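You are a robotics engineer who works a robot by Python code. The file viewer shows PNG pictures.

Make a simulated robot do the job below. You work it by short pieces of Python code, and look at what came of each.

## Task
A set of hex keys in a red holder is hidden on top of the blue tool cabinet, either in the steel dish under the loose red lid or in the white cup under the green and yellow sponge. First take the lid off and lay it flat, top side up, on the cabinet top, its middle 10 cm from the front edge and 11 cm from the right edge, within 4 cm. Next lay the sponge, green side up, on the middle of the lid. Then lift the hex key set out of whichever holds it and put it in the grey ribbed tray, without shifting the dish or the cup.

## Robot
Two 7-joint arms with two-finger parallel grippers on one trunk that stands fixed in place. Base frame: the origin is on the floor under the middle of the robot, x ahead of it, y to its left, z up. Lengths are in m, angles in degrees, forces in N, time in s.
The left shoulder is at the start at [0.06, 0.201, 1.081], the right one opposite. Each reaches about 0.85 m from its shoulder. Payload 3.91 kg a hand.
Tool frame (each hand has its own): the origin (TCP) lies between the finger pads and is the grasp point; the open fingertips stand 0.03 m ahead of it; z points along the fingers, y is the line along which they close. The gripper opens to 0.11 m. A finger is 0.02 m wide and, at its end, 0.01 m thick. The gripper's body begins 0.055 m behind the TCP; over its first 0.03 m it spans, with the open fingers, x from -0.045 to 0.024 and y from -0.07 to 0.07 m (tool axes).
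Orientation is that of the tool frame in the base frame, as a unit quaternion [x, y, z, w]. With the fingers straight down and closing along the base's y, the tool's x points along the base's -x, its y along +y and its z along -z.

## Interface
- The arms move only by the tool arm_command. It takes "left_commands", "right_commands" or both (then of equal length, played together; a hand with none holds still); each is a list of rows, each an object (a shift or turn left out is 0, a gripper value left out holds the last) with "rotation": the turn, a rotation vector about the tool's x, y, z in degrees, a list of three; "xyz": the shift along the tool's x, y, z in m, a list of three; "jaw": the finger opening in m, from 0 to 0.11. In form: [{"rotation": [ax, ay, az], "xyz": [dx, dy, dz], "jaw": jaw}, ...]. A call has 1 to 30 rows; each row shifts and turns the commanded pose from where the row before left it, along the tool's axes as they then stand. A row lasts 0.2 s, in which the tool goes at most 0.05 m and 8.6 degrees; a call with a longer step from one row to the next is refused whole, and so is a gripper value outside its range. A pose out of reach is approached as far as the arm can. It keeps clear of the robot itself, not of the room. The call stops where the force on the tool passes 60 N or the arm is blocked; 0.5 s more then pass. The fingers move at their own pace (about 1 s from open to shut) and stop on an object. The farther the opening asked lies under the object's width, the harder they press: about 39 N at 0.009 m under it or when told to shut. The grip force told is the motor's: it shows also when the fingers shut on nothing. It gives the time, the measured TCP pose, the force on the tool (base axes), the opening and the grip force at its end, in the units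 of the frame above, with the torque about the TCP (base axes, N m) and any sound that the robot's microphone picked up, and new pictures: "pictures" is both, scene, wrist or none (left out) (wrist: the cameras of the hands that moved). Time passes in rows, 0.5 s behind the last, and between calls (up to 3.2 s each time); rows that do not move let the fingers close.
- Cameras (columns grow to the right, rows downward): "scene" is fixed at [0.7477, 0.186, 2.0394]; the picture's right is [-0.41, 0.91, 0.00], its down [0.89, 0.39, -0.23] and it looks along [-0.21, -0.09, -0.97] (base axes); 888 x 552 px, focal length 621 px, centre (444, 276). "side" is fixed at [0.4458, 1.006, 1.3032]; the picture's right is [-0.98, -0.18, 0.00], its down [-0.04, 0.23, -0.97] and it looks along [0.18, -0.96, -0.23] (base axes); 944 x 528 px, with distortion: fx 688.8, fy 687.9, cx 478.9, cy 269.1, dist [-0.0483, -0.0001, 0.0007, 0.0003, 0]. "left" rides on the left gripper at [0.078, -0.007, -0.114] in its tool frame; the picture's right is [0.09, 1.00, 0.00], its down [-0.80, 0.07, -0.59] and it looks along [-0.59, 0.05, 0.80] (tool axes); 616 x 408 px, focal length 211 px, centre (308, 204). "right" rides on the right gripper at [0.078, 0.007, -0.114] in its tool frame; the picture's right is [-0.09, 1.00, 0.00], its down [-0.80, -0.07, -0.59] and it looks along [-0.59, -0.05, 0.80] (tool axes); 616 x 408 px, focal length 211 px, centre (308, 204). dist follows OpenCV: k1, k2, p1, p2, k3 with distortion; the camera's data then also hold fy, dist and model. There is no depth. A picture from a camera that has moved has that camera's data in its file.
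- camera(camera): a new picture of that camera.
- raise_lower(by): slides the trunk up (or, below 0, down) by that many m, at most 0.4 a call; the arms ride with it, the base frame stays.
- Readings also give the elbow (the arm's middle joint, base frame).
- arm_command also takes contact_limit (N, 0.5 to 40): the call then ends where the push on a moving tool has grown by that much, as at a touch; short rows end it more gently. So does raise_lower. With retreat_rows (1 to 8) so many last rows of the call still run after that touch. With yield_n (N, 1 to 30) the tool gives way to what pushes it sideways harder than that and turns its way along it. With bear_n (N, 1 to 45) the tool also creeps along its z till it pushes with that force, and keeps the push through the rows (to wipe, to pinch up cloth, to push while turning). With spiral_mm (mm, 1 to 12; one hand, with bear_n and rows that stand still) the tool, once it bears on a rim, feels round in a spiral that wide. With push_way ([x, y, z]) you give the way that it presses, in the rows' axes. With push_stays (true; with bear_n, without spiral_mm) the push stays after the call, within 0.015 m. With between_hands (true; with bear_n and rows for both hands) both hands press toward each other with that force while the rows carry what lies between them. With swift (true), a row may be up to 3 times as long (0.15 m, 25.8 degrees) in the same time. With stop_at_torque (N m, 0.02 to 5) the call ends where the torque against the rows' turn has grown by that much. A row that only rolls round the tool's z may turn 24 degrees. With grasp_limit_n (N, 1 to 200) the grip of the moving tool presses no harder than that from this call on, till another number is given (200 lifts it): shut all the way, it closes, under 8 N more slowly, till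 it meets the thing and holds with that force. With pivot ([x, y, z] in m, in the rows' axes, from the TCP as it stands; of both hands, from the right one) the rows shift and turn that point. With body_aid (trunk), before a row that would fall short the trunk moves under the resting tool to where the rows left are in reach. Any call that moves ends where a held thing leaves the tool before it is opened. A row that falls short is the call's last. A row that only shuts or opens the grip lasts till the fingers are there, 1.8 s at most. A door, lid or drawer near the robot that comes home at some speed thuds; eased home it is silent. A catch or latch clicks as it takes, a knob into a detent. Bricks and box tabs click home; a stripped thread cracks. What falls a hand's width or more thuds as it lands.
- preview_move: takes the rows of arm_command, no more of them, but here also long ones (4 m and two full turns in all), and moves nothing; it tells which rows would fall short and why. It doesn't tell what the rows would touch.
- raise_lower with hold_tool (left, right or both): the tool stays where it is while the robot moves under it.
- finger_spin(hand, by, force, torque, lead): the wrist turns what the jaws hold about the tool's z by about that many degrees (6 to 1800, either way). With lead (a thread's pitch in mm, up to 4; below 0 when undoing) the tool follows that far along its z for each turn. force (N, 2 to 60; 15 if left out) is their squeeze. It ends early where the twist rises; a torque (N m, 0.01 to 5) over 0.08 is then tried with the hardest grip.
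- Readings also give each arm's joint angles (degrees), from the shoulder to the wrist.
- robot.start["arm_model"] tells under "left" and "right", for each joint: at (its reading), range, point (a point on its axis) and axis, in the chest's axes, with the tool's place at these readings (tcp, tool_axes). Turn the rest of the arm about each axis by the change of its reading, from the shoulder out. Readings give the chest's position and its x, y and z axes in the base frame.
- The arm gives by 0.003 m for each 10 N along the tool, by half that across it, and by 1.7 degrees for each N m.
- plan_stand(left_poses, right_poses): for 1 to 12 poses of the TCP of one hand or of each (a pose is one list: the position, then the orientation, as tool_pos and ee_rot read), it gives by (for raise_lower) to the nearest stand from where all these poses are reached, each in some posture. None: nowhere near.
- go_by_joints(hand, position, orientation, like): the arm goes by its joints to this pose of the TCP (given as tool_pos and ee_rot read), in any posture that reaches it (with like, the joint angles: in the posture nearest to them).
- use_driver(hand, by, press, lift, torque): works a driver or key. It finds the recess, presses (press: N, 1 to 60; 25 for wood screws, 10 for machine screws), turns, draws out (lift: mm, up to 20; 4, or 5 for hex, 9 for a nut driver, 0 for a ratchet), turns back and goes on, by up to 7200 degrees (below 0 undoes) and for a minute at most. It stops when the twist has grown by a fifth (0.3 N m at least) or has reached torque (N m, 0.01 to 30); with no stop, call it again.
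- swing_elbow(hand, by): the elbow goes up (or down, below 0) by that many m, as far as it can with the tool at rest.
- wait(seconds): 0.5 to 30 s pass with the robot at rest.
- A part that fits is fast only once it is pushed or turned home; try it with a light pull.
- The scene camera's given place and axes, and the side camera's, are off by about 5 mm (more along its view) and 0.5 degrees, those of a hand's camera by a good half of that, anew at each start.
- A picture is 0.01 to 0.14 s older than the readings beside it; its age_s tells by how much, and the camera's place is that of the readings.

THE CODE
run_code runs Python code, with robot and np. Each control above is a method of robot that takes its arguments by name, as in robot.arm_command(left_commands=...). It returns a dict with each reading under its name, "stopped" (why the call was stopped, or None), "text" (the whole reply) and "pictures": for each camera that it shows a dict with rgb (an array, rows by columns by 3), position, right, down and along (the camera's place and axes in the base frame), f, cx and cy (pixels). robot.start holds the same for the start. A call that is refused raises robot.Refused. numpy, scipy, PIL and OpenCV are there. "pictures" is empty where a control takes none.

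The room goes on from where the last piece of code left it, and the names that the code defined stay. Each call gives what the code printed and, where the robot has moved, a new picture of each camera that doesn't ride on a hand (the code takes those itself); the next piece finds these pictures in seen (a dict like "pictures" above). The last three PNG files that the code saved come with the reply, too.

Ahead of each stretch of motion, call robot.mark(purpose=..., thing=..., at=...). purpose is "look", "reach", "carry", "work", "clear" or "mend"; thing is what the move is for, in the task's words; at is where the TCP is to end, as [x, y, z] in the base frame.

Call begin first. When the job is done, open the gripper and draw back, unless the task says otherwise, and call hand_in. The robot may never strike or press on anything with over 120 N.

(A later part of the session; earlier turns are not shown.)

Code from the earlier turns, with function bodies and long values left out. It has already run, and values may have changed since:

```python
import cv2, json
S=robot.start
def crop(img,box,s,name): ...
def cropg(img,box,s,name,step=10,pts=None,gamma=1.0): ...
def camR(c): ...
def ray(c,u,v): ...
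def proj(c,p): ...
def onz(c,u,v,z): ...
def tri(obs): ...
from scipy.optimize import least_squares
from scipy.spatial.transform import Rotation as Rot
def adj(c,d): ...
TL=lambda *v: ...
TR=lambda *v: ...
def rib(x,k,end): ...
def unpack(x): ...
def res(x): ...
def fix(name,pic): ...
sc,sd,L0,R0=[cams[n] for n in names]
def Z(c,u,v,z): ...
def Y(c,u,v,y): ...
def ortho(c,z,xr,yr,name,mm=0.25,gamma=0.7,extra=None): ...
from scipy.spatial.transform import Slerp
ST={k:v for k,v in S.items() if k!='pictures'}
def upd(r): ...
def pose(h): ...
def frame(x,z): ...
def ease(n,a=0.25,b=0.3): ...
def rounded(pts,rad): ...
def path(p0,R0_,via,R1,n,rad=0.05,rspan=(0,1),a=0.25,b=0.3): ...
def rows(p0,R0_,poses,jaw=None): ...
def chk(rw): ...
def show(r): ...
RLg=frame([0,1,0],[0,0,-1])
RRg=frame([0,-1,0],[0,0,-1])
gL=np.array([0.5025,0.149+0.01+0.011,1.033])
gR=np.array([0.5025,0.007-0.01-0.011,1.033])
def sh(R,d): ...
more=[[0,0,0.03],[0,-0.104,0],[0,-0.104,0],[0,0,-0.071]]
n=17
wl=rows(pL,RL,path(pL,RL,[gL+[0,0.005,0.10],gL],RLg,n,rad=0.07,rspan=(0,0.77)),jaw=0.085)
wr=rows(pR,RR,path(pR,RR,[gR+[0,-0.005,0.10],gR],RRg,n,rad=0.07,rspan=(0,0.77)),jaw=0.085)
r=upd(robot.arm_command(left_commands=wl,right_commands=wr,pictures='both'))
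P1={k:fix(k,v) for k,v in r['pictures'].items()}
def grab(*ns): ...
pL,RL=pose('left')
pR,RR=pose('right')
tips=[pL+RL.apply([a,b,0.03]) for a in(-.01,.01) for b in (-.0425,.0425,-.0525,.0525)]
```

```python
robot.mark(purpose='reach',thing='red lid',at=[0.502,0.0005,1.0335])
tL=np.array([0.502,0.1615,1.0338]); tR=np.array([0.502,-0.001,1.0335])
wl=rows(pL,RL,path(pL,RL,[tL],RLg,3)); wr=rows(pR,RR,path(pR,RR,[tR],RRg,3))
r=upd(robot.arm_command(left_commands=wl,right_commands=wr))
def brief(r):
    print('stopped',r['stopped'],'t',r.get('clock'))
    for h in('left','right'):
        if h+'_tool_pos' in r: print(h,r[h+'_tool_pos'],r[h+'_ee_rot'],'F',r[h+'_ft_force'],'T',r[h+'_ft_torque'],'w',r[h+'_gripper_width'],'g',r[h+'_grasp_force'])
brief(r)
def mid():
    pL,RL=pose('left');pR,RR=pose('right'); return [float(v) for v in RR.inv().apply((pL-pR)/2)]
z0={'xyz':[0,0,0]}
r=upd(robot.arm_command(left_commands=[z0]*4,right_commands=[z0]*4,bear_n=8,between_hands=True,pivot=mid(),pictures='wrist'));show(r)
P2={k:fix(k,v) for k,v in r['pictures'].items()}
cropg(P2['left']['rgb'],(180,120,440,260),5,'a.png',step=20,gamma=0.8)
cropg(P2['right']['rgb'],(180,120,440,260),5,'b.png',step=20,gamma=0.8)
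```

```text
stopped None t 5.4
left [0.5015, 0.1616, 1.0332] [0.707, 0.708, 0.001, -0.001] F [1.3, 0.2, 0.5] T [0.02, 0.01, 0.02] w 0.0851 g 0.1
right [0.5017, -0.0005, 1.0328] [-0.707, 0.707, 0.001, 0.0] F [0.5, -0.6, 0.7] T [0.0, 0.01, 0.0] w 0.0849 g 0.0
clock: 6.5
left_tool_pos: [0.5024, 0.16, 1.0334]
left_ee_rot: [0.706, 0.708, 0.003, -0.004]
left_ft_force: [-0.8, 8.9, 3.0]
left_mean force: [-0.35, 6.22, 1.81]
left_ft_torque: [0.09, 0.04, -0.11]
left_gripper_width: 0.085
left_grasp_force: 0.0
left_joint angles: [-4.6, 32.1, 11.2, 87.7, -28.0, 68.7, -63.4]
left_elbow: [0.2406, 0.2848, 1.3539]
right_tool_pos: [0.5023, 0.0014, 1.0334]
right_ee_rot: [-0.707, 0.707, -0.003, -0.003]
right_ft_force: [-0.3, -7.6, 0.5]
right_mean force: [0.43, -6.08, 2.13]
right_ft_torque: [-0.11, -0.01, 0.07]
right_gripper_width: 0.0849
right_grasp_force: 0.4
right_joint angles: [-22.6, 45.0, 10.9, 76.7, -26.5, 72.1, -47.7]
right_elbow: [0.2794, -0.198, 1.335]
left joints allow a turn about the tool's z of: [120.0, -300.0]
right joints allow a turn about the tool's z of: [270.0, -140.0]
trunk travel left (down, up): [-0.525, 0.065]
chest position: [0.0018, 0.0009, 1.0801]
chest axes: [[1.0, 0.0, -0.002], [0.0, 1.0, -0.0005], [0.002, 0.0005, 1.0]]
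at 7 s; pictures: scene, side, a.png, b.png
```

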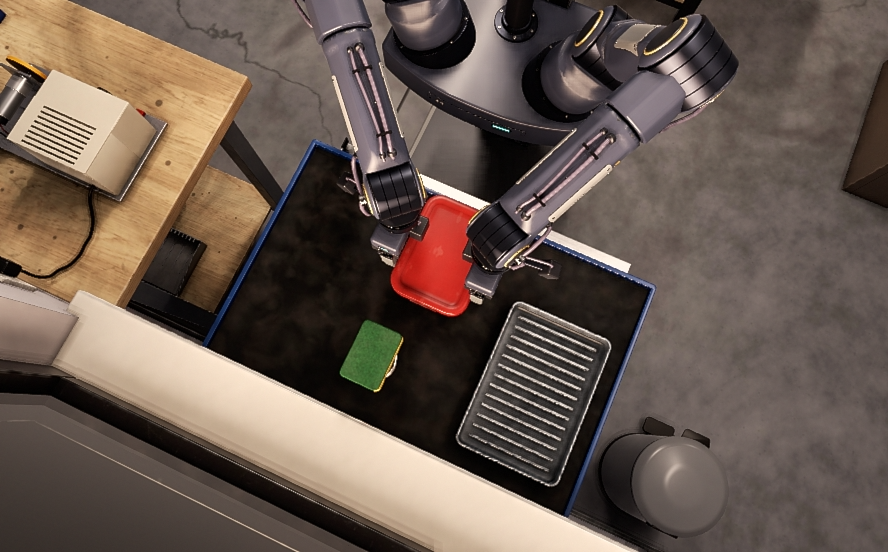

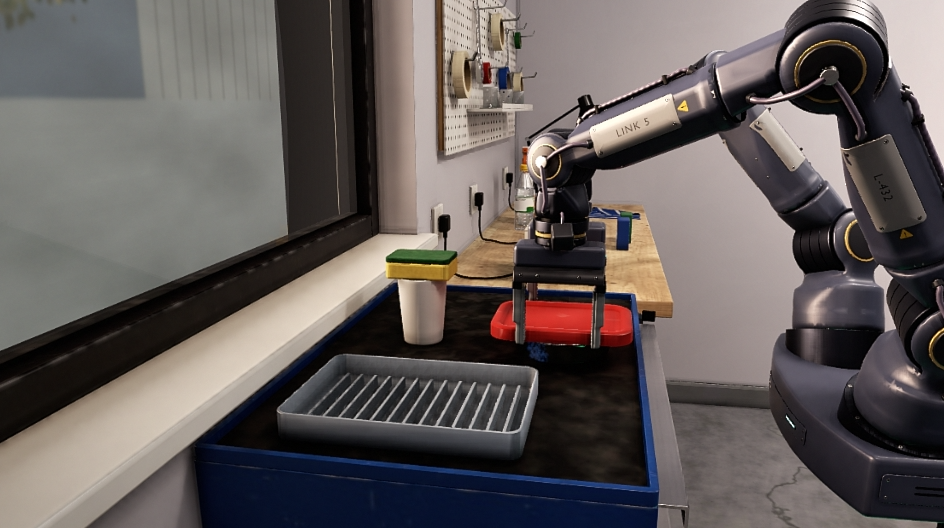

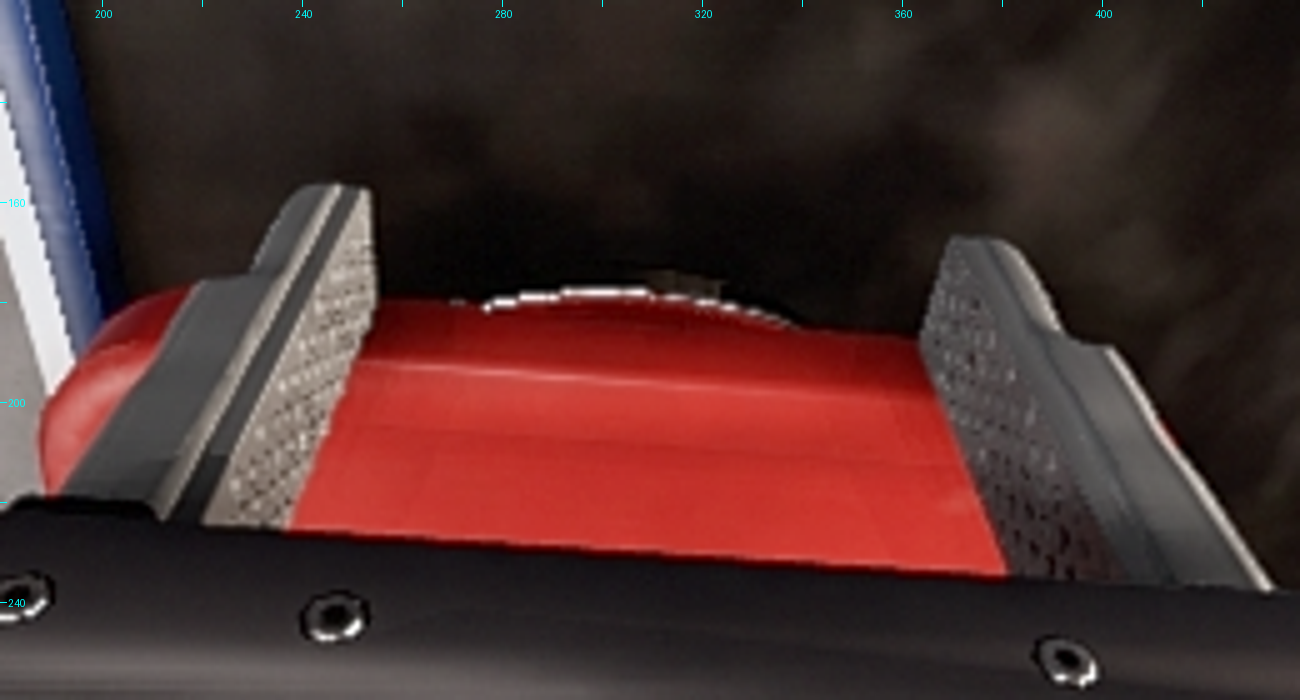

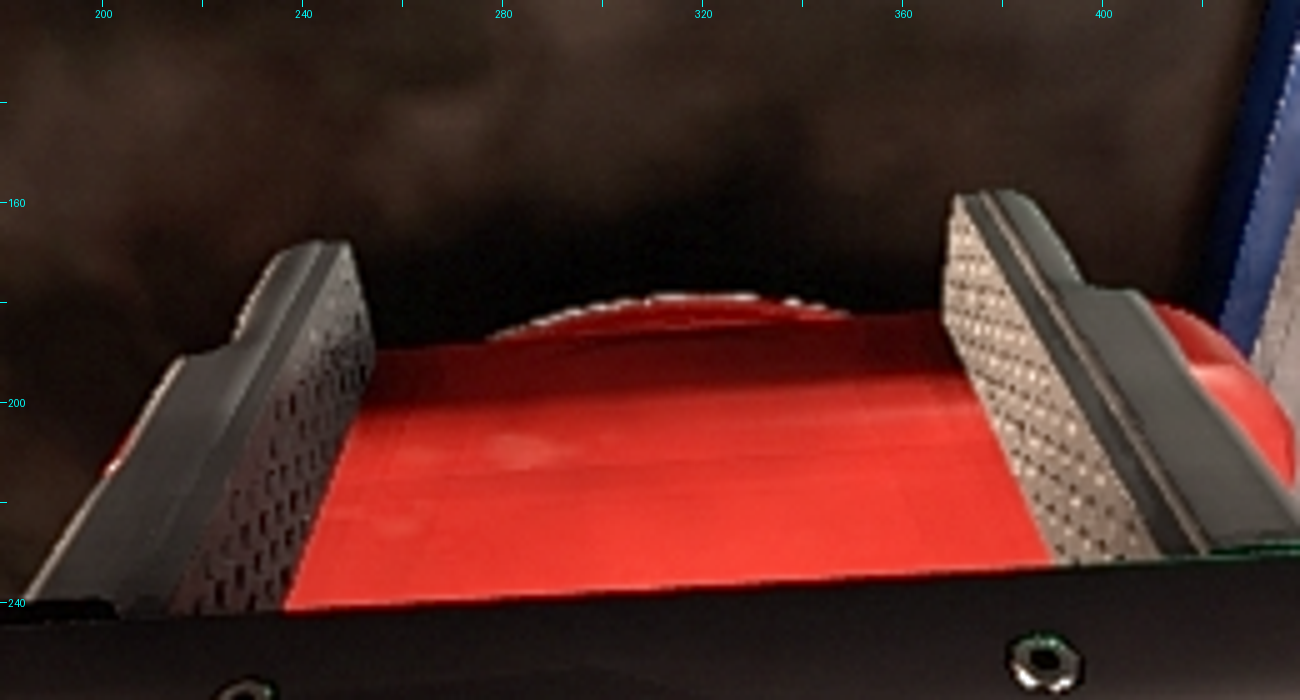

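```python
def both(via,n,rad=0.03,a=0.25,b=0.3):
    f=rounded([np.zeros(3)]+list(via),rad); ps=np.array([np.zeros(3)]+[f(s) for s in ease(n,a,b)]); d=np.diff(ps,axis=0)
    return [sh(RLg,x) for x in d],[sh(RRg,x) for x in d]
robot.mark(purpose='carry',thing='red lid',at=[0.506,-0.209,0.993])
wl,wr=both([[0,0,0.035]],5)
r=upd(robot.arm_command(left_commands=wl,right_commands=wr,bear_n=8,between_hands=True,pivot=mid(),pictures='wrist'));brief(r)
P3={k:fix(k,v) for k,v in r['pictures'].items()};P3.update(grab('side'))
cropg(P3['left']['rgb'],(180,120,440,260),4,'a.png',step=20,gamma=0.8)
cropg(P3['right']['rgb'],(180,120,440,260),4,'b.png',step=20,gamma=0.8)
cropg(P3['side']['rgb'],(480,260,650,380),8,'c.png',gamma=0.6)
```

```text
stopped None t 7.9
left [0.5019, 0.1592, 1.0689] [0.706, 0.708, 0.005, -0.004] F [-1.1, 9.5, -0.5] T [0.19, -0.01, -0.18] w 0.085 g 0.1
right [0.5026, 0.0014, 1.068] [-0.707, 0.707, -0.003, -0.004] F [-0.4, -8.7, 0.0] T [-0.19, 0.01, 0.14] w 0.0849 g 0.0
at 8 s; pictures: scene, side, a.png, b.png, c.png
```

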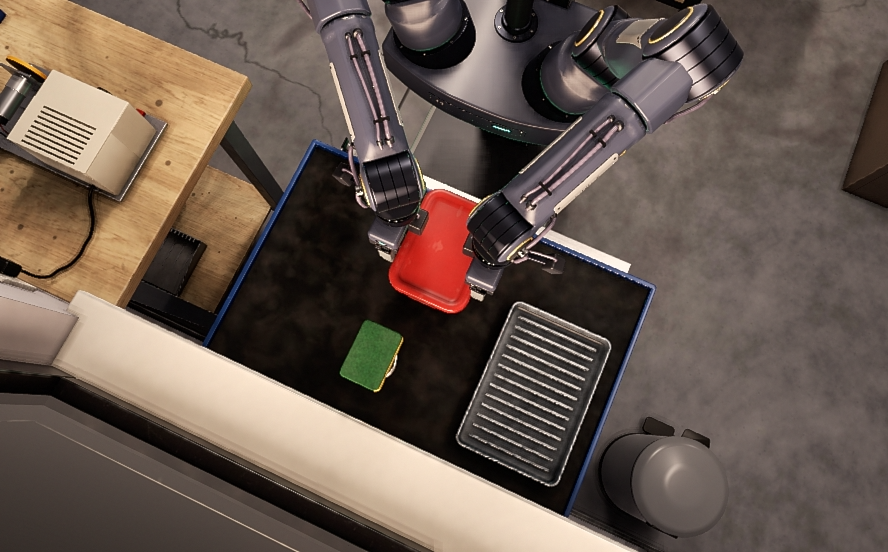

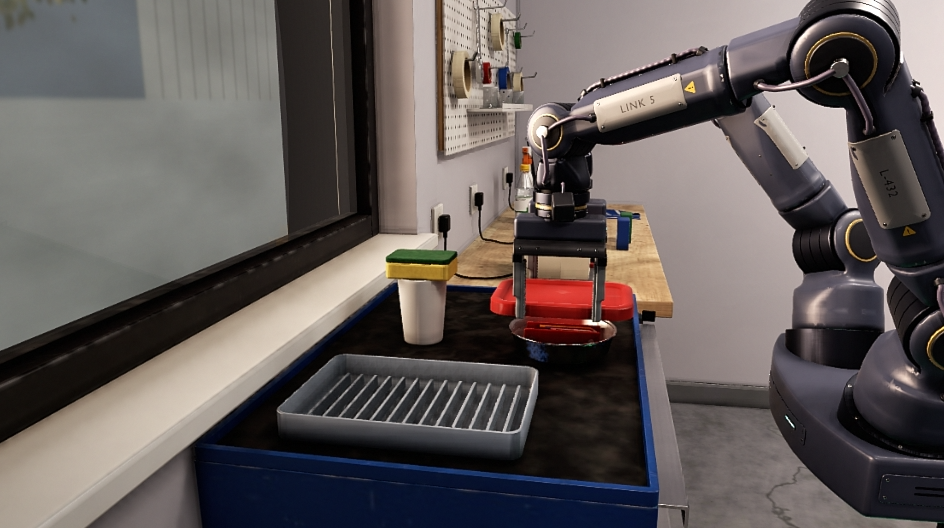

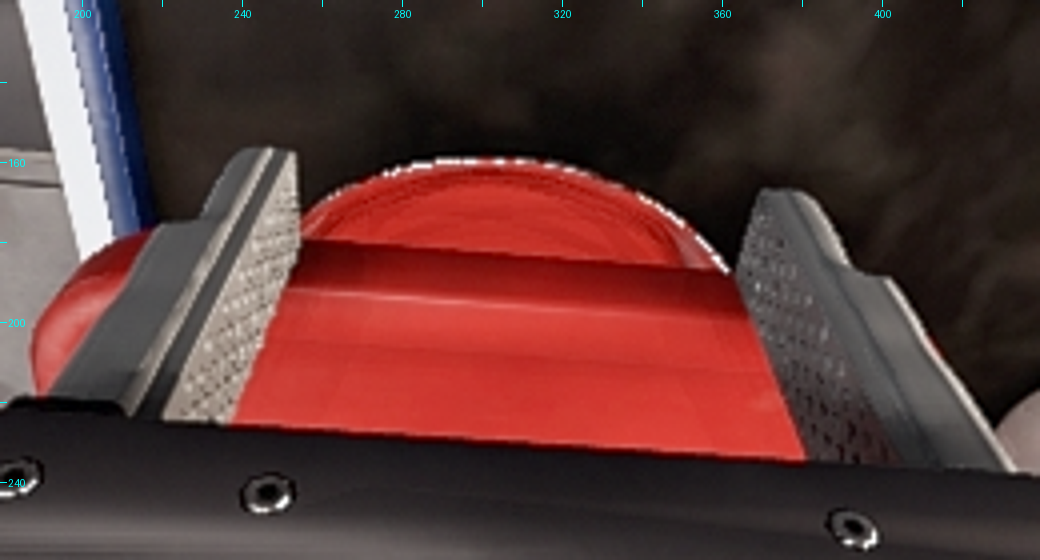

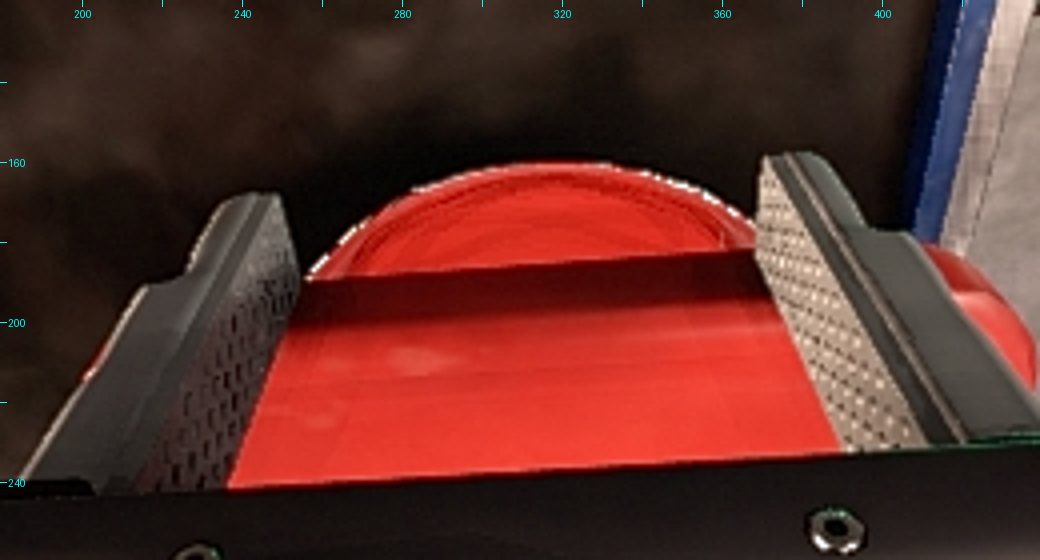

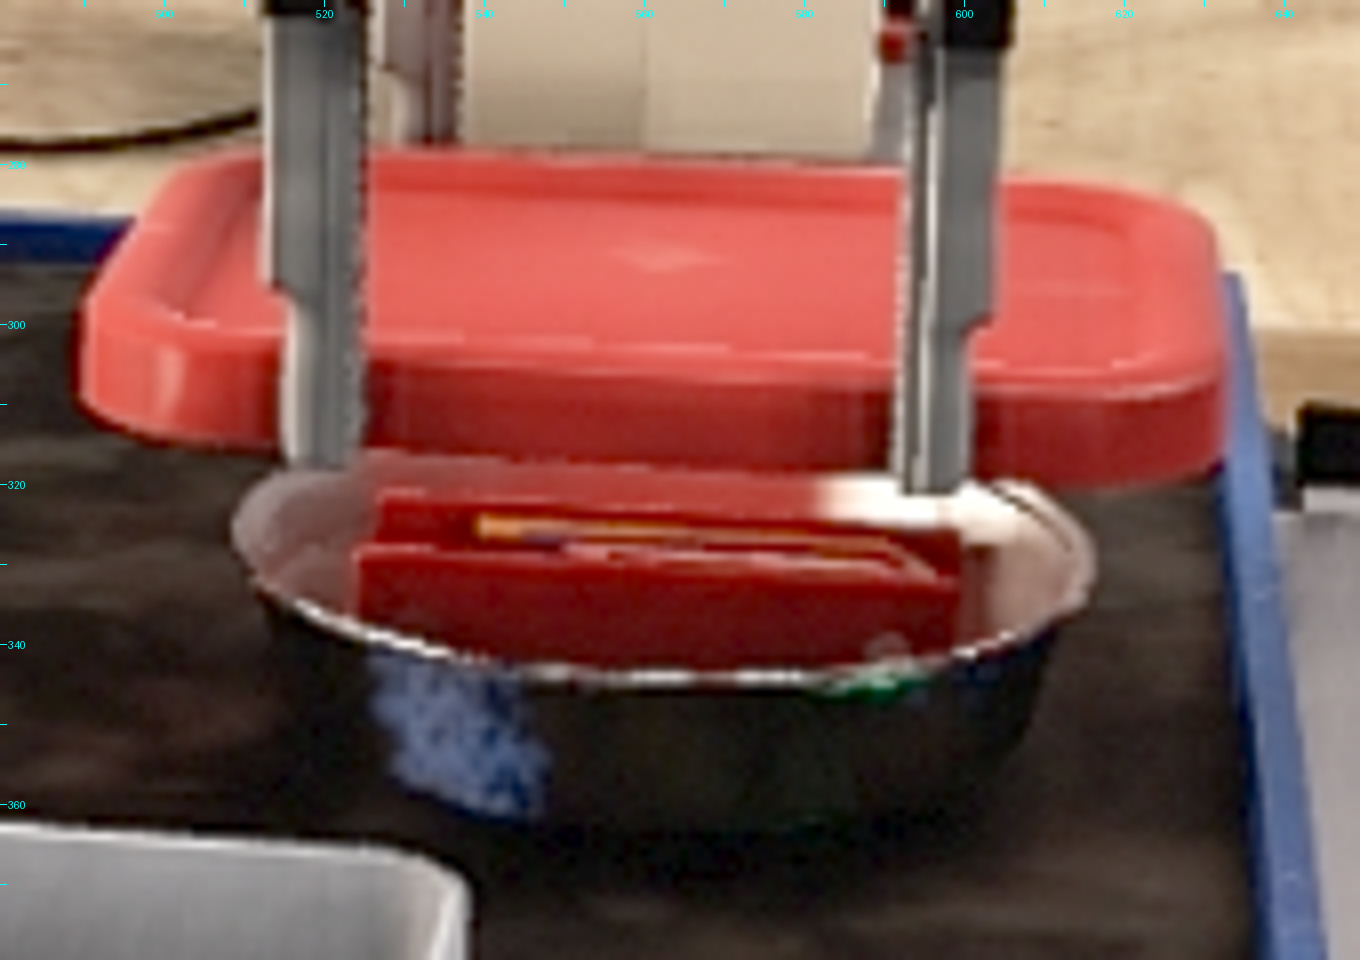

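```python
wl,wr=both([[0.004,-0.208,0],[0.004,-0.208,-0.070]],18,rad=0.035,a=0.25,b=0.4)
print(chk([dict(w,rotation=[0,0,0]) for w in wl]))
r=upd(robot.arm_command(left_commands=wl,right_commands=wr,bear_n=8,between_hands=True,pivot=mid(),pictures='wrist'));brief(r)
P4={k:fix(k,v) for k,v in r['pictures'].items()};P4.update(grab('side','scene'))
cropg(P4['left']['rgb'],(100,0,520,260),3,'a.png',step=20,gamma=0.8)
cropg(P4['right']['rgb'],(100,0,520,260),3,'b.png',step=20,gamma=0.8)
cropg(P4['side']['rgb'],(480,260,650,380),8,'c.png',gamma=0.6)
```

```text
(np.float64(0.0192), np.float64(0.0), 18)
stopped None t 11.9
left [0.5049, -0.0828, 0.9984] [0.707, 0.707, 0.001, 0.0] F [-0.1, 0.0, -0.3] T [-0.03, 0.0, 0.03] w 0.0851 g 0.1
right [0.5055, -0.1734, 0.9988] [-0.706, 0.708, 0.0, 0.0] F [0.4, 0.6, 0.1] T [0.01, 0.03, 0.02] w 0.0849 g 0.1
at 12 s; pictures: scene, side, a.png, b.png, c.png
```

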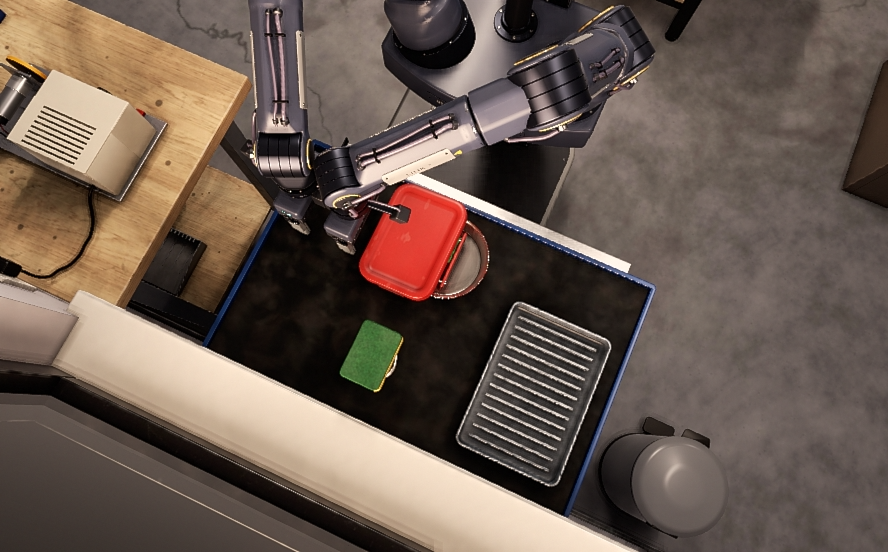

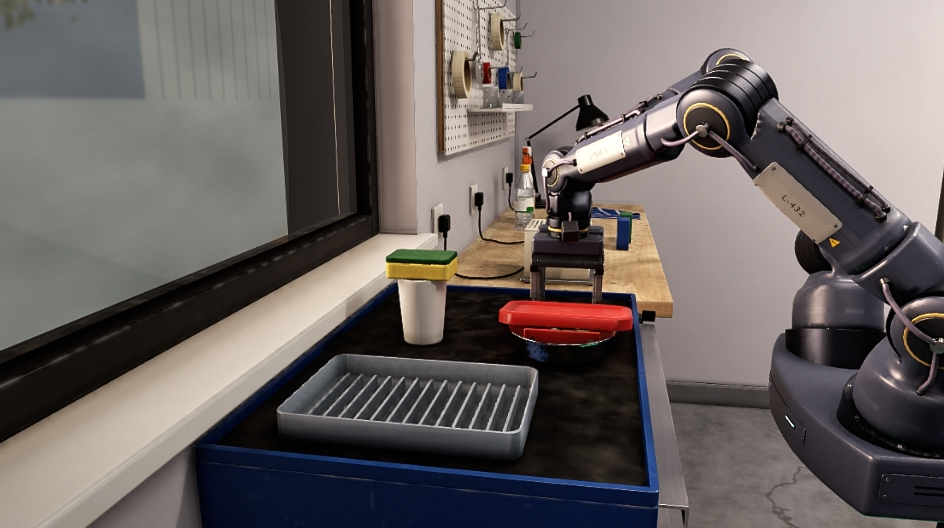

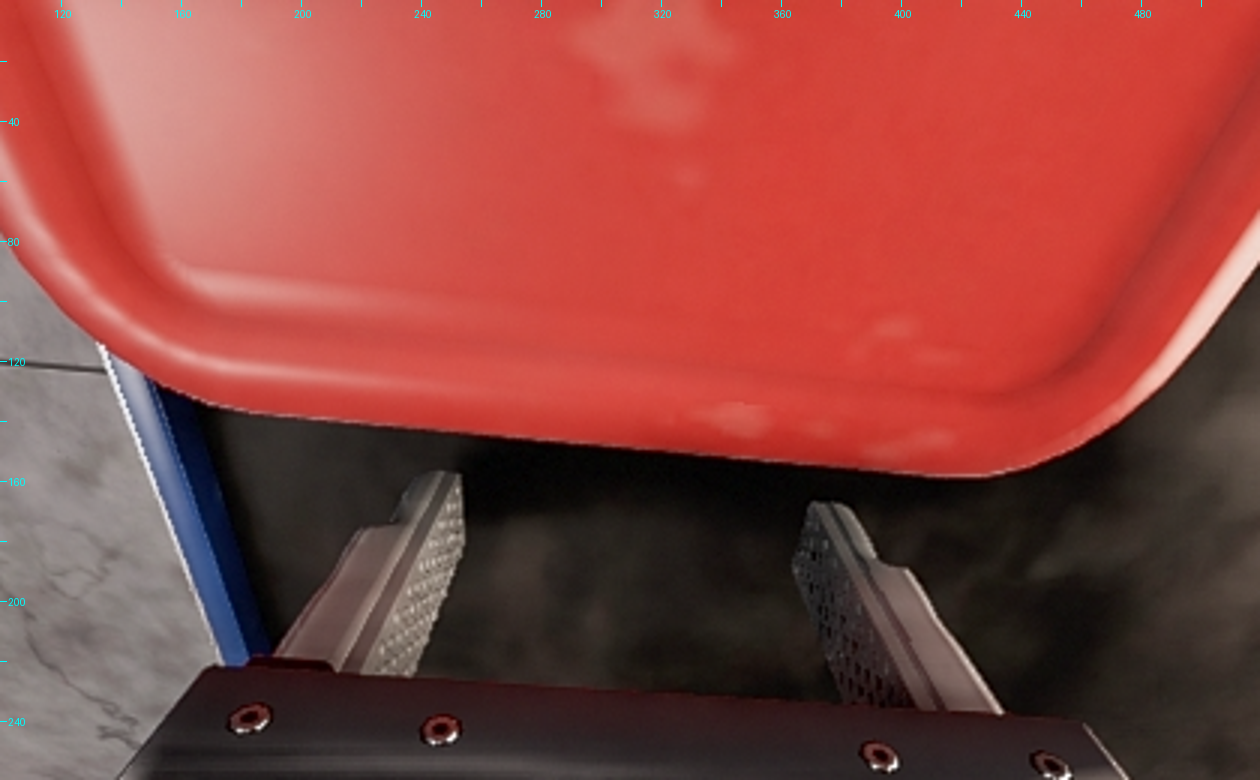

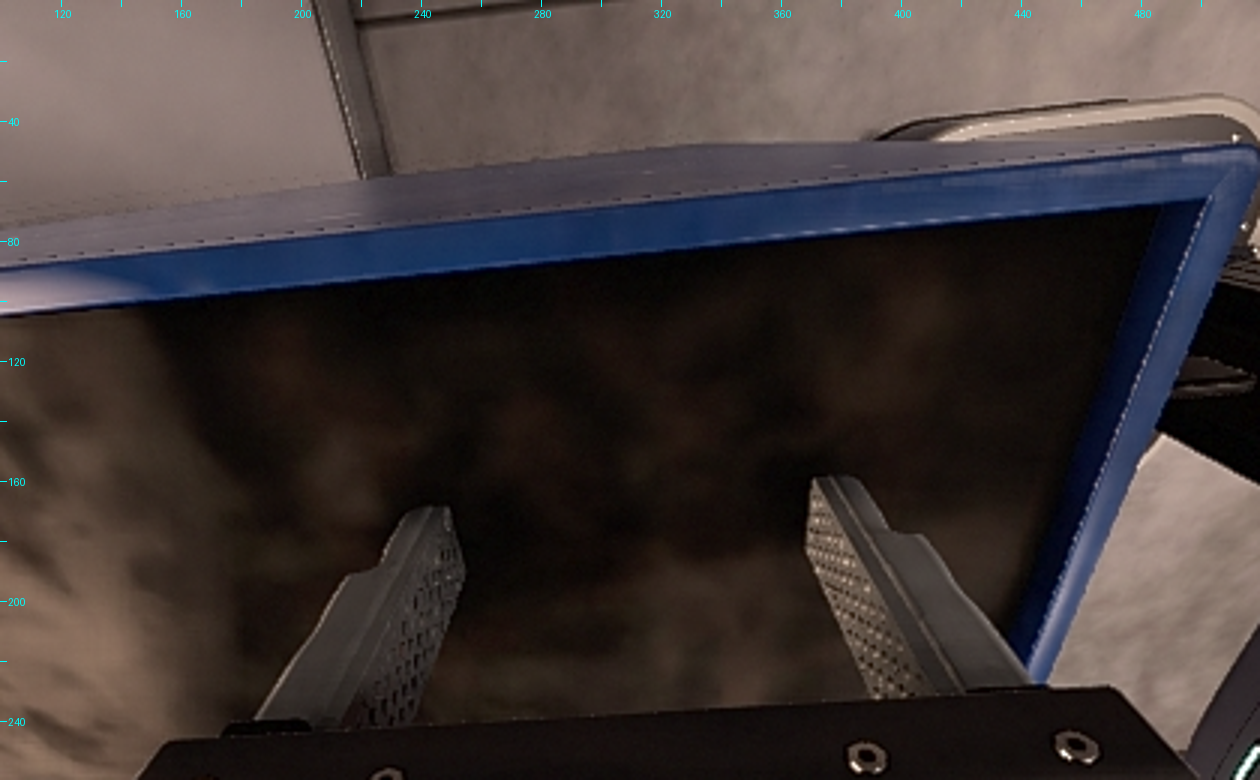

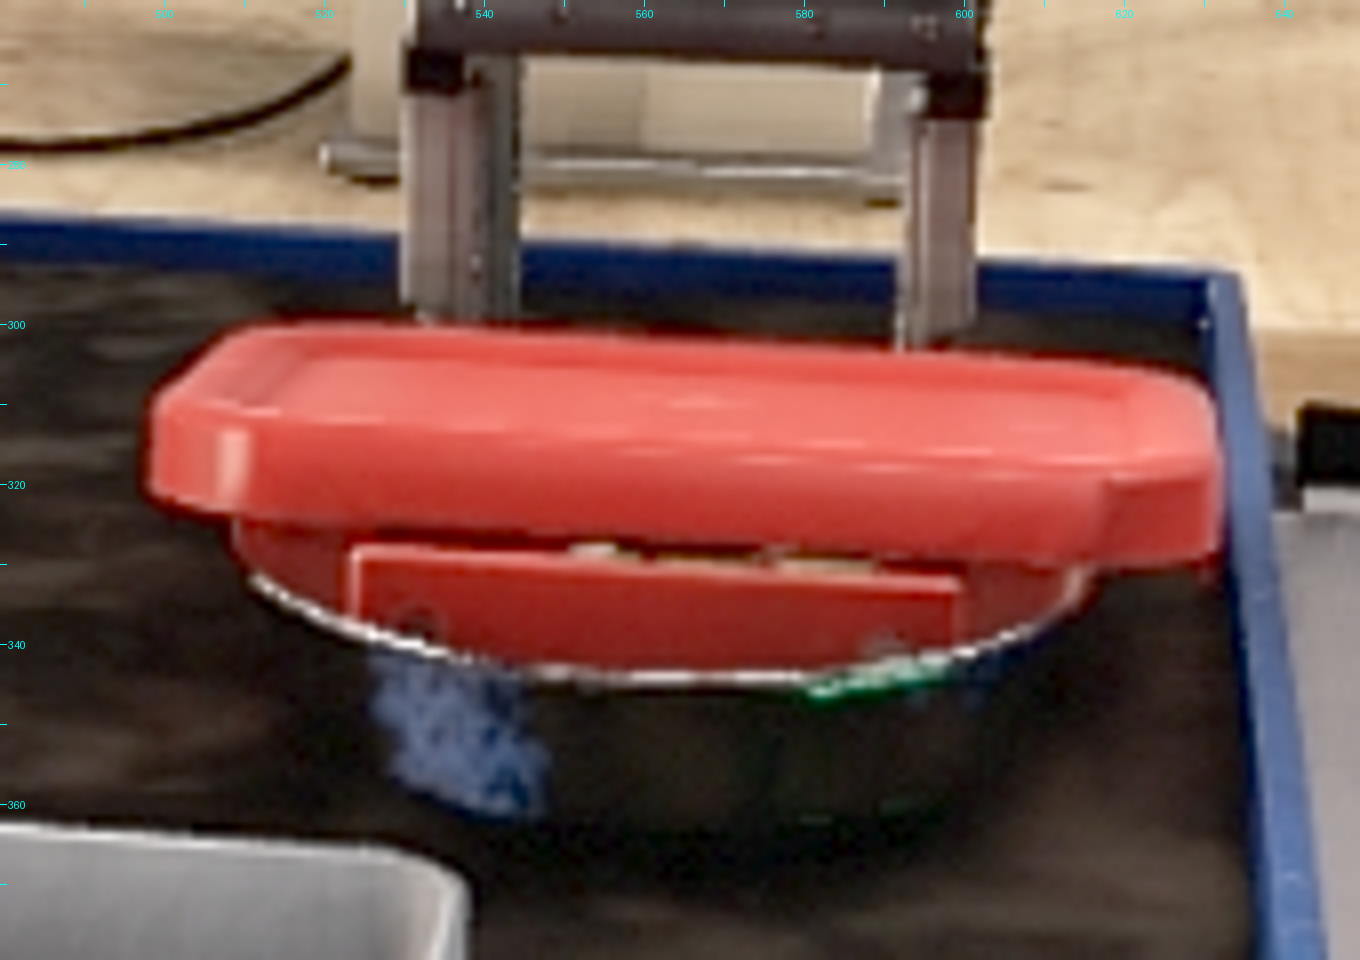

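```python
print(r['text'])
ortho(P4['scene'],1.012,(0.38,0.62),(-0.08,0.18),'a.png')
ortho(P4['left'],1.012,(0.38,0.62),(-0.08,0.18),'b.png')
cropg(P4['left']['rgb'],(0,0,616,408),2,'c.png',step=20,gamma=0.8)
```

```text
clock: 11.9
left_tool_pos: [0.5049, -0.0828, 0.9984]
left_ee_rot: [0.707, 0.707, 0.001, 0.0]
left_ft_force: [-0.1, 0.0, -0.3]
left_ft_torque: [-0.03, 0.0, 0.03]
left_gripper_width: 0.0851
left_grasp_force: 0.1
left_joint angles: [-28.1, 56.3, 12.9, 67.7, -28.4, 71.6, -40.8]
left_elbow: [0.3086, 0.1384, 1.3039]
right_tool_pos: [0.5055, -0.1734, 0.9988]
right_ee_rot: [-0.706, 0.708, 0.0, 0.0]
right_ft_force: [0.4, 0.6, 0.1]
right_ft_torque: [0.01, 0.03, 0.02]
right_gripper_width: 0.0849
right_grasp_force: 0.1
right_joint angles: [-3.7, 34.2, 7.6, 89.7, -27.2, 62.7, -65.8]
right_elbow: [0.2477, -0.2863, 1.3476]
left joints allow a turn about the tool's z of: [140.0, -140.0]
right joints allow a turn about the tool's z of: [140.0, -120.0]
trunk travel left (down, up): [-0.525, 0.065]
chest position: [0.0019, 0.0001, 1.08]
chest axes: [[1.0, 0.0, -0.0024], [0.0, 1.0, 0.0007], [0.0024, -0.0007, 1.0]]
at 12 s; pictures: a.png, b.png, c.png
```

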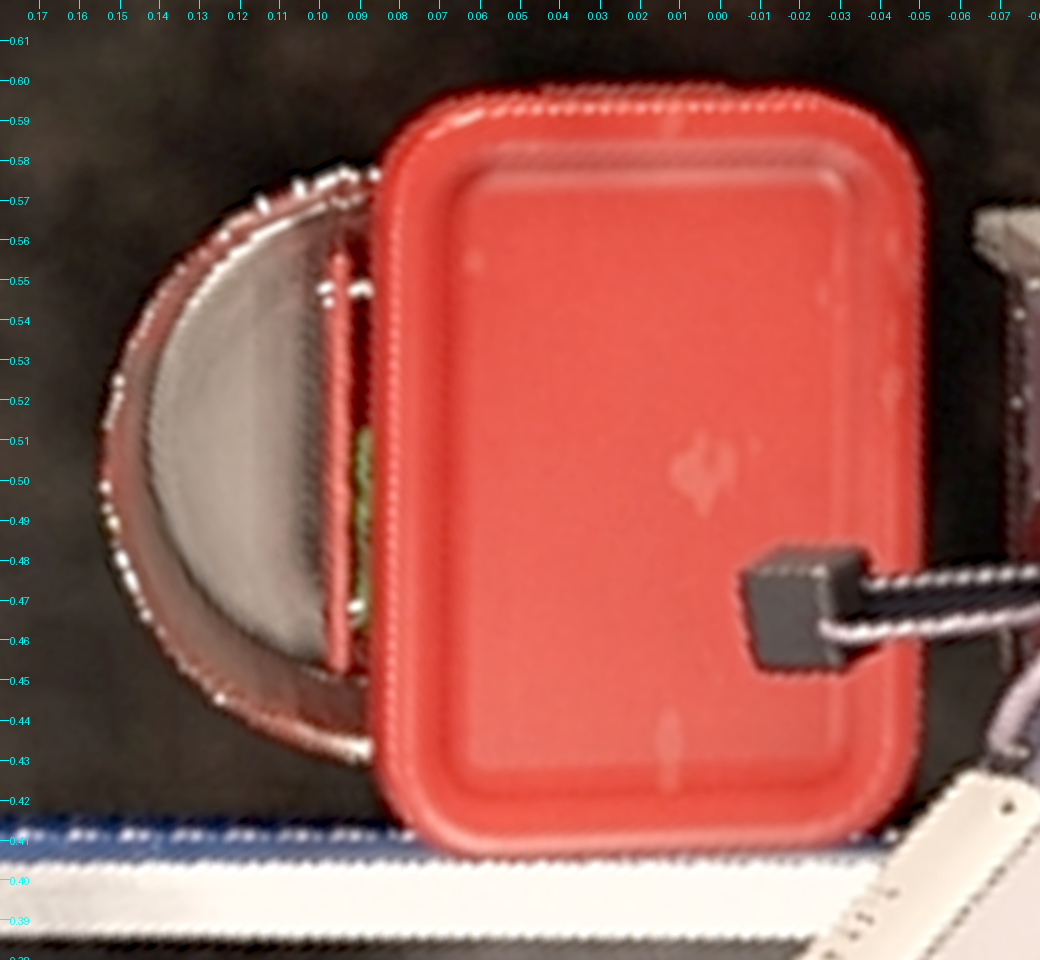

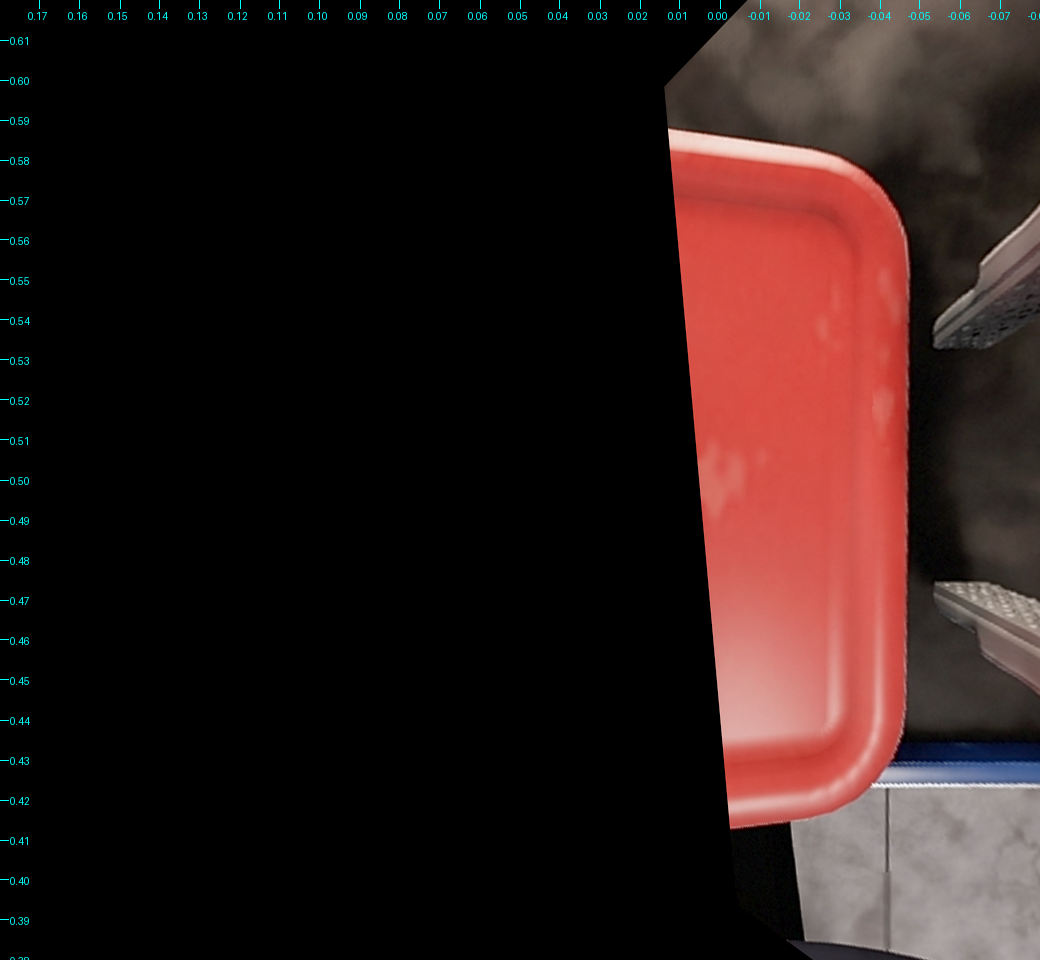

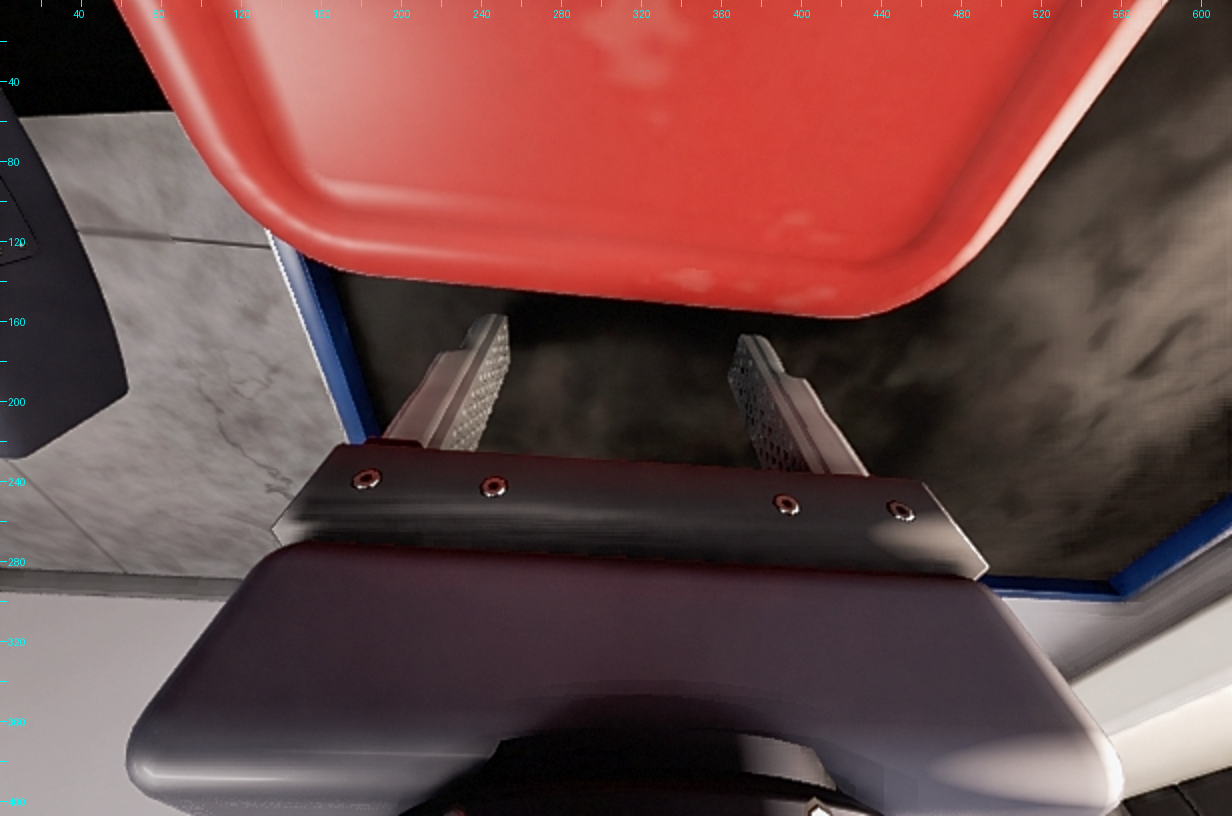

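```python
def outline(hx,hy,rc,z,n=10):
    o=[]
    for (sx,sy,a0) in [(1,1,0),(-1,1,90),(-1,-1,180),(1,-1,270)]:
        for a in np.radians(np.linspace(a0,a0+90,n)): o.append([sx*(hx-rc)+rc*np.cos(a),sy*(hy-rc)+rc*np.sin(a),z])
    return np.array(o)
from scipy.spatial import ConvexHull
def lidpts(g):
    hx,hy,rc,H,e=g
    return np.r_[outline(hx,hy,rc,0),outline(hx,hy,rc,H-e),outline(hx-0.3*e,hy-0.3*e,rc-0.3*e,H-0.3*e),outline(hx-e,hy-e,rc-e,H)]
def hulld(c,pts,uv):
    q=proj(c,pts); h=ConvexHull(q); return (uv@h.equations[:,:2].T+h.equations[:,2]).max(1)
def redge(c,box,thr=40):
    a=c['rgb'].astype(float); red=a[...,0]-(a[...,1]+a[...,2])/2
    big=cv2.resize(red,None,fx=4,fy=4,interpolation=cv2.INTER_LINEAR); m=(big>thr).astype(np.uint8)
    mm=np.zeros_like(m); mm[box[1]*4:box[3]*4,box[0]*4:box[2]*4]=1
    cs,_=cv2.findContours(m*mm,cv2.RETR_EXTERNAL,cv2.CHAIN_APPROX_NONE); p=(max(cs,key=len)[:,0,:]+.5)/4
    ok=(p[:,0]>box[0]+1)&(p[:,0]<box[2]-1)&(p[:,1]>box[1]+1)&(p[:,1]<box[3]-1)
    return p[ok][::12]
E0=[(sc,redge(sc,(380,185,510,325),70)),(sd,redge(sd,(480,290,640,350),55))]
def lidw(x,g): return Rot.from_rotvec(x[3:6]).apply(lidpts(g))+x[:3]
f=lambda x: np.concatenate([hulld(c,lidw(np.r_[x[:3],0,0,x[3]],[x[4],x[5],x[6],x[7],0.004]),e) for c,e in E0])
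s0=least_squares(f,[0.5025,0.08,1.001,0,0.096,0.07,0.03,0.017],x_scale=0.01,loss='soft_l1',f_scale=0.5)
print(s0.x,np.std(s0.fun)); G=list(s0.x[4:8])+[0.004]
e1=redge(P4['scene'],(350,170,480,310),70); 
w=np.array([onz(P4['scene'],u,v,1.012) for u,v in e1]); e1=e1[((w[:,1]<0.08)|(w[:,0]<0.425)|(w[:,0]>0.582))&(w[:,1]<0.088)&~((w[:,0]<0.49)&(w[:,1]<-0.025))]
e2=redge(P4['side'],(490,290,640,350),55); e2=e2[(e2[:,1]<321)|(e2[:,0]<507)|(e2[:,0]>619)]
e3=redge(P4['left'],(0,0,616,165),70); e3=e3[(e3[:,0]>110)&(e3[:,0]<470)]
E1=[(P4['scene'],e1),(P4['side'],e2),(P4['left'],e3[::3])]
f=lambda x: np.concatenate([hulld(c,lidw(x,G),e)*wt for (c,e),wt in zip(E1,(1,1,0.4))])
s1=least_squares(f,[0.5025,0.018,0.993,0.12,0,0],x_scale=0.01,loss='soft_l1',f_scale=0.5)
print(s1.x[:3],np.degrees(s1.x[3:]),np.std(s1.fun))
W=lidw(s1.x,G); Rlid=Rot.from_rotvec(s1.x[3:])
for sy in(1,-1):
    for dx in (-.0475,.0475): print(sy,dx,Rlid.apply([dx,sy*G[1],0])+s1.x[:3])
print('hex top',Y(P4['side'],524,327.5,0.097),Y(P4['side'],599,332,0.097), tri([(P4['side'],599.5,332.5),(P4['scene'],*proj(P4['scene'],np.array([0.452,0.096,1.012])))]))
cropg(P4['side']['rgb'],(480,280,650,360),8,'a.png',gamma=0.6,pts=proj(P4['side'],W)-.5)
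cropg(P4['scene']['rgb'],(345,170,500,310),6,'b.png',gamma=0.6,pts=proj(P4['scene'],W)-.5)
```

```text
[0.5015 0.0782 1.0015 0.0022 0.0953 0.0707 0.0302 0.0172] 0.3403926252981273
[0.4997 0.0193 0.9928] [ 8.0183 -0.0534 -0.7745] 4.954451598447048
1 -0.0475 [0.4531 0.0899 1.0027]
1 0.0475 [0.5481 0.0886 1.0027]
-1 -0.0475 [ 0.4512 -0.0501  0.9829]
-1 0.0475 [ 0.5462 -0.0514  0.9829]
hex top [0.5521 0.097  1.0019] [0.4494 0.097  1.0016] (array([0.4491, 0.0951, 1.0011]), [array([ 0.2, -0.1]), array([-0.1,  0.2])])
at 12 s; pictures: a.png, b.png
```

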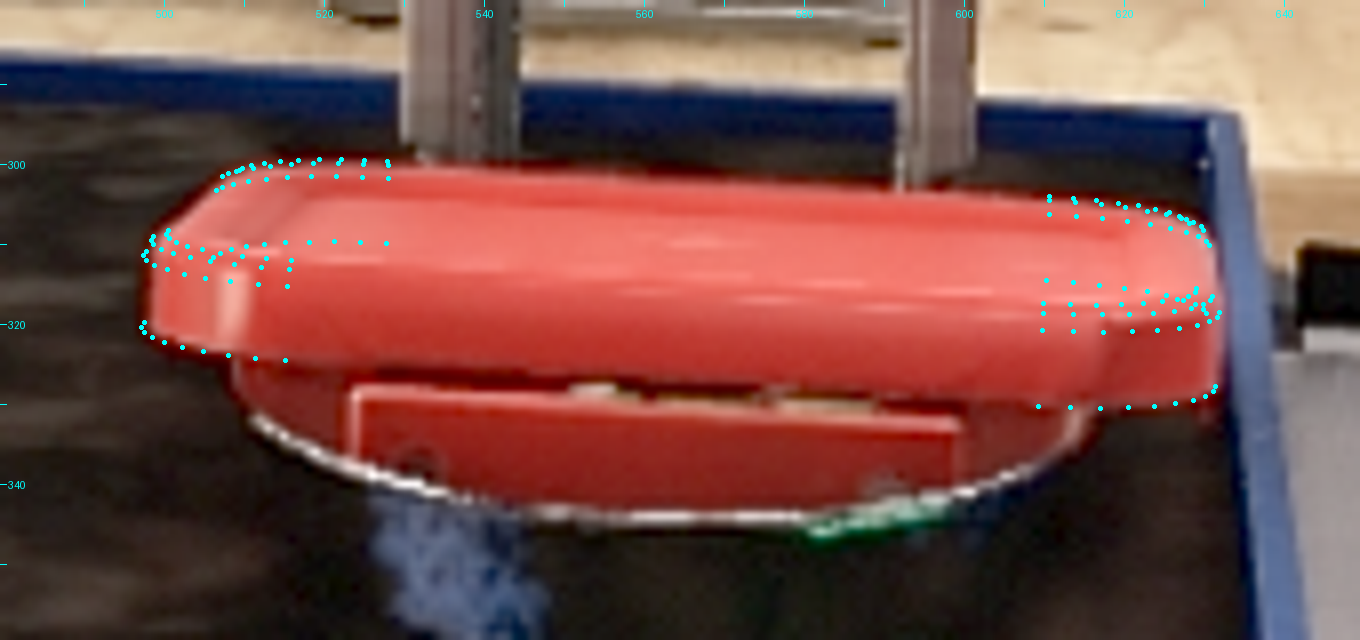

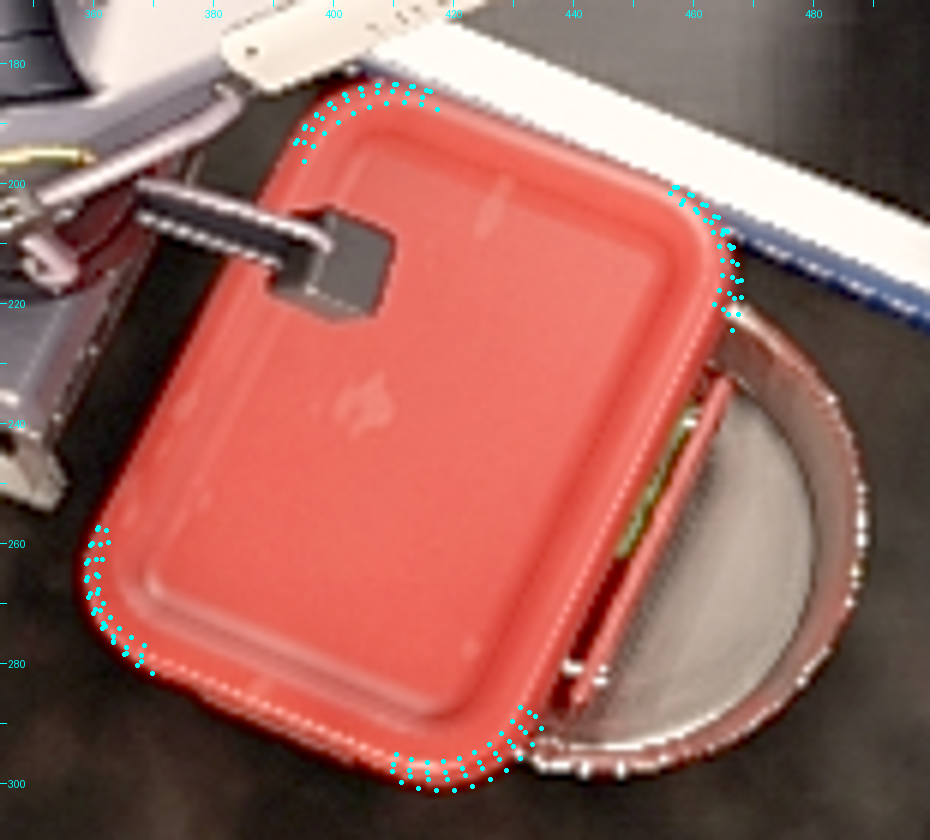

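```python
Rlid=Rot.from_rotvec(np.radians([8,0,-0.3])); Olid=np.array([0.501,0.0185,0.9925])
RLt,RRt=Rlid*RLg,Rlid*RRg
tL=Olid+Rlid.apply([0,0.0695+0.01+0.006,0.0338]); tR=Olid+Rlid.apply([0,-(0.0695+0.01+0.006),0.032])
pL,RL=pose('left');pR,RR=pose('right')
n=16
PL=path(pL,RL,[[0.504,-0.077,1.078],tL+[0,0.002,0.048],tL],RLt,n,rad=0.035,rspan=(0.3,0.85),a=0.2,b=0.35)
PR=[(pR,RR)]*6+path(pR,RR,[tR+[0,-0.03,0],tR],RRt,n-6,rad=0.03)
print(tL,tR); print([ (round(a[0][1]-b[0][1],3),round(a[0][1],3),round(a[0][2],3)) for a,b in zip(PL,PR)])
wl=rows(pL,RL,PL); wr=rows(pR,RR,PR); print(chk(wl),chk(wr))
pv=robot.preview_move(left_commands=wl,right_commands=wr); print(pv['text'])
```

```text
[0.5014 0.0985 1.0379] [ 0.5005 -0.0706  1.0123]
[(np.float64(0.091), np.float64(-0.082), np.float64(1.004)), (np.float64(0.092), np.float64(-0.081), np.float64(1.018)), (np.float64(0.094), np.float64(-0.08), np.float64(1.039)), (np.float64(0.098), np.float64(-0.076), np.float64(1.06)), (np.float64(0.113), np.float64(-0.061), np.float64(1.075)), (np.float64(0.134), np.float64(-0.04), np.float64(1.08)), (np.float64(0.152), np.float64(-0.018), np.float64(1.081)), (np.float64(0.163), np.float64(0.004), np.float64(1.082)), (np.float64(0.172), np.float64(0.026), np.float64(1.083)), (np.float64(0.181), np.float64(0.047), np.float64(1.084)), (np.float64(0.19), np.float64(0.069), np.float64(1.084)), (np.float64(0.197), np.float64(0.089), np.float64(1.079)), (np.float64(0.194), np.float64(0.098), np.float64(1.064)), (np.float64(0.182), np.float64(0.099), np.float64(1.05)), (np.float64(0.173), np.float64(0.099), np.float64(1.041)), (np.float64(0.169), np.float64(0.098), np.float64(1.038))]
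(np.float64(0.0218), np.float64(1.02), 16) (np.float64(0.0129), np.float64(0.93), 16)
every row is in reach
at 12 s; pictures: scene, side
```

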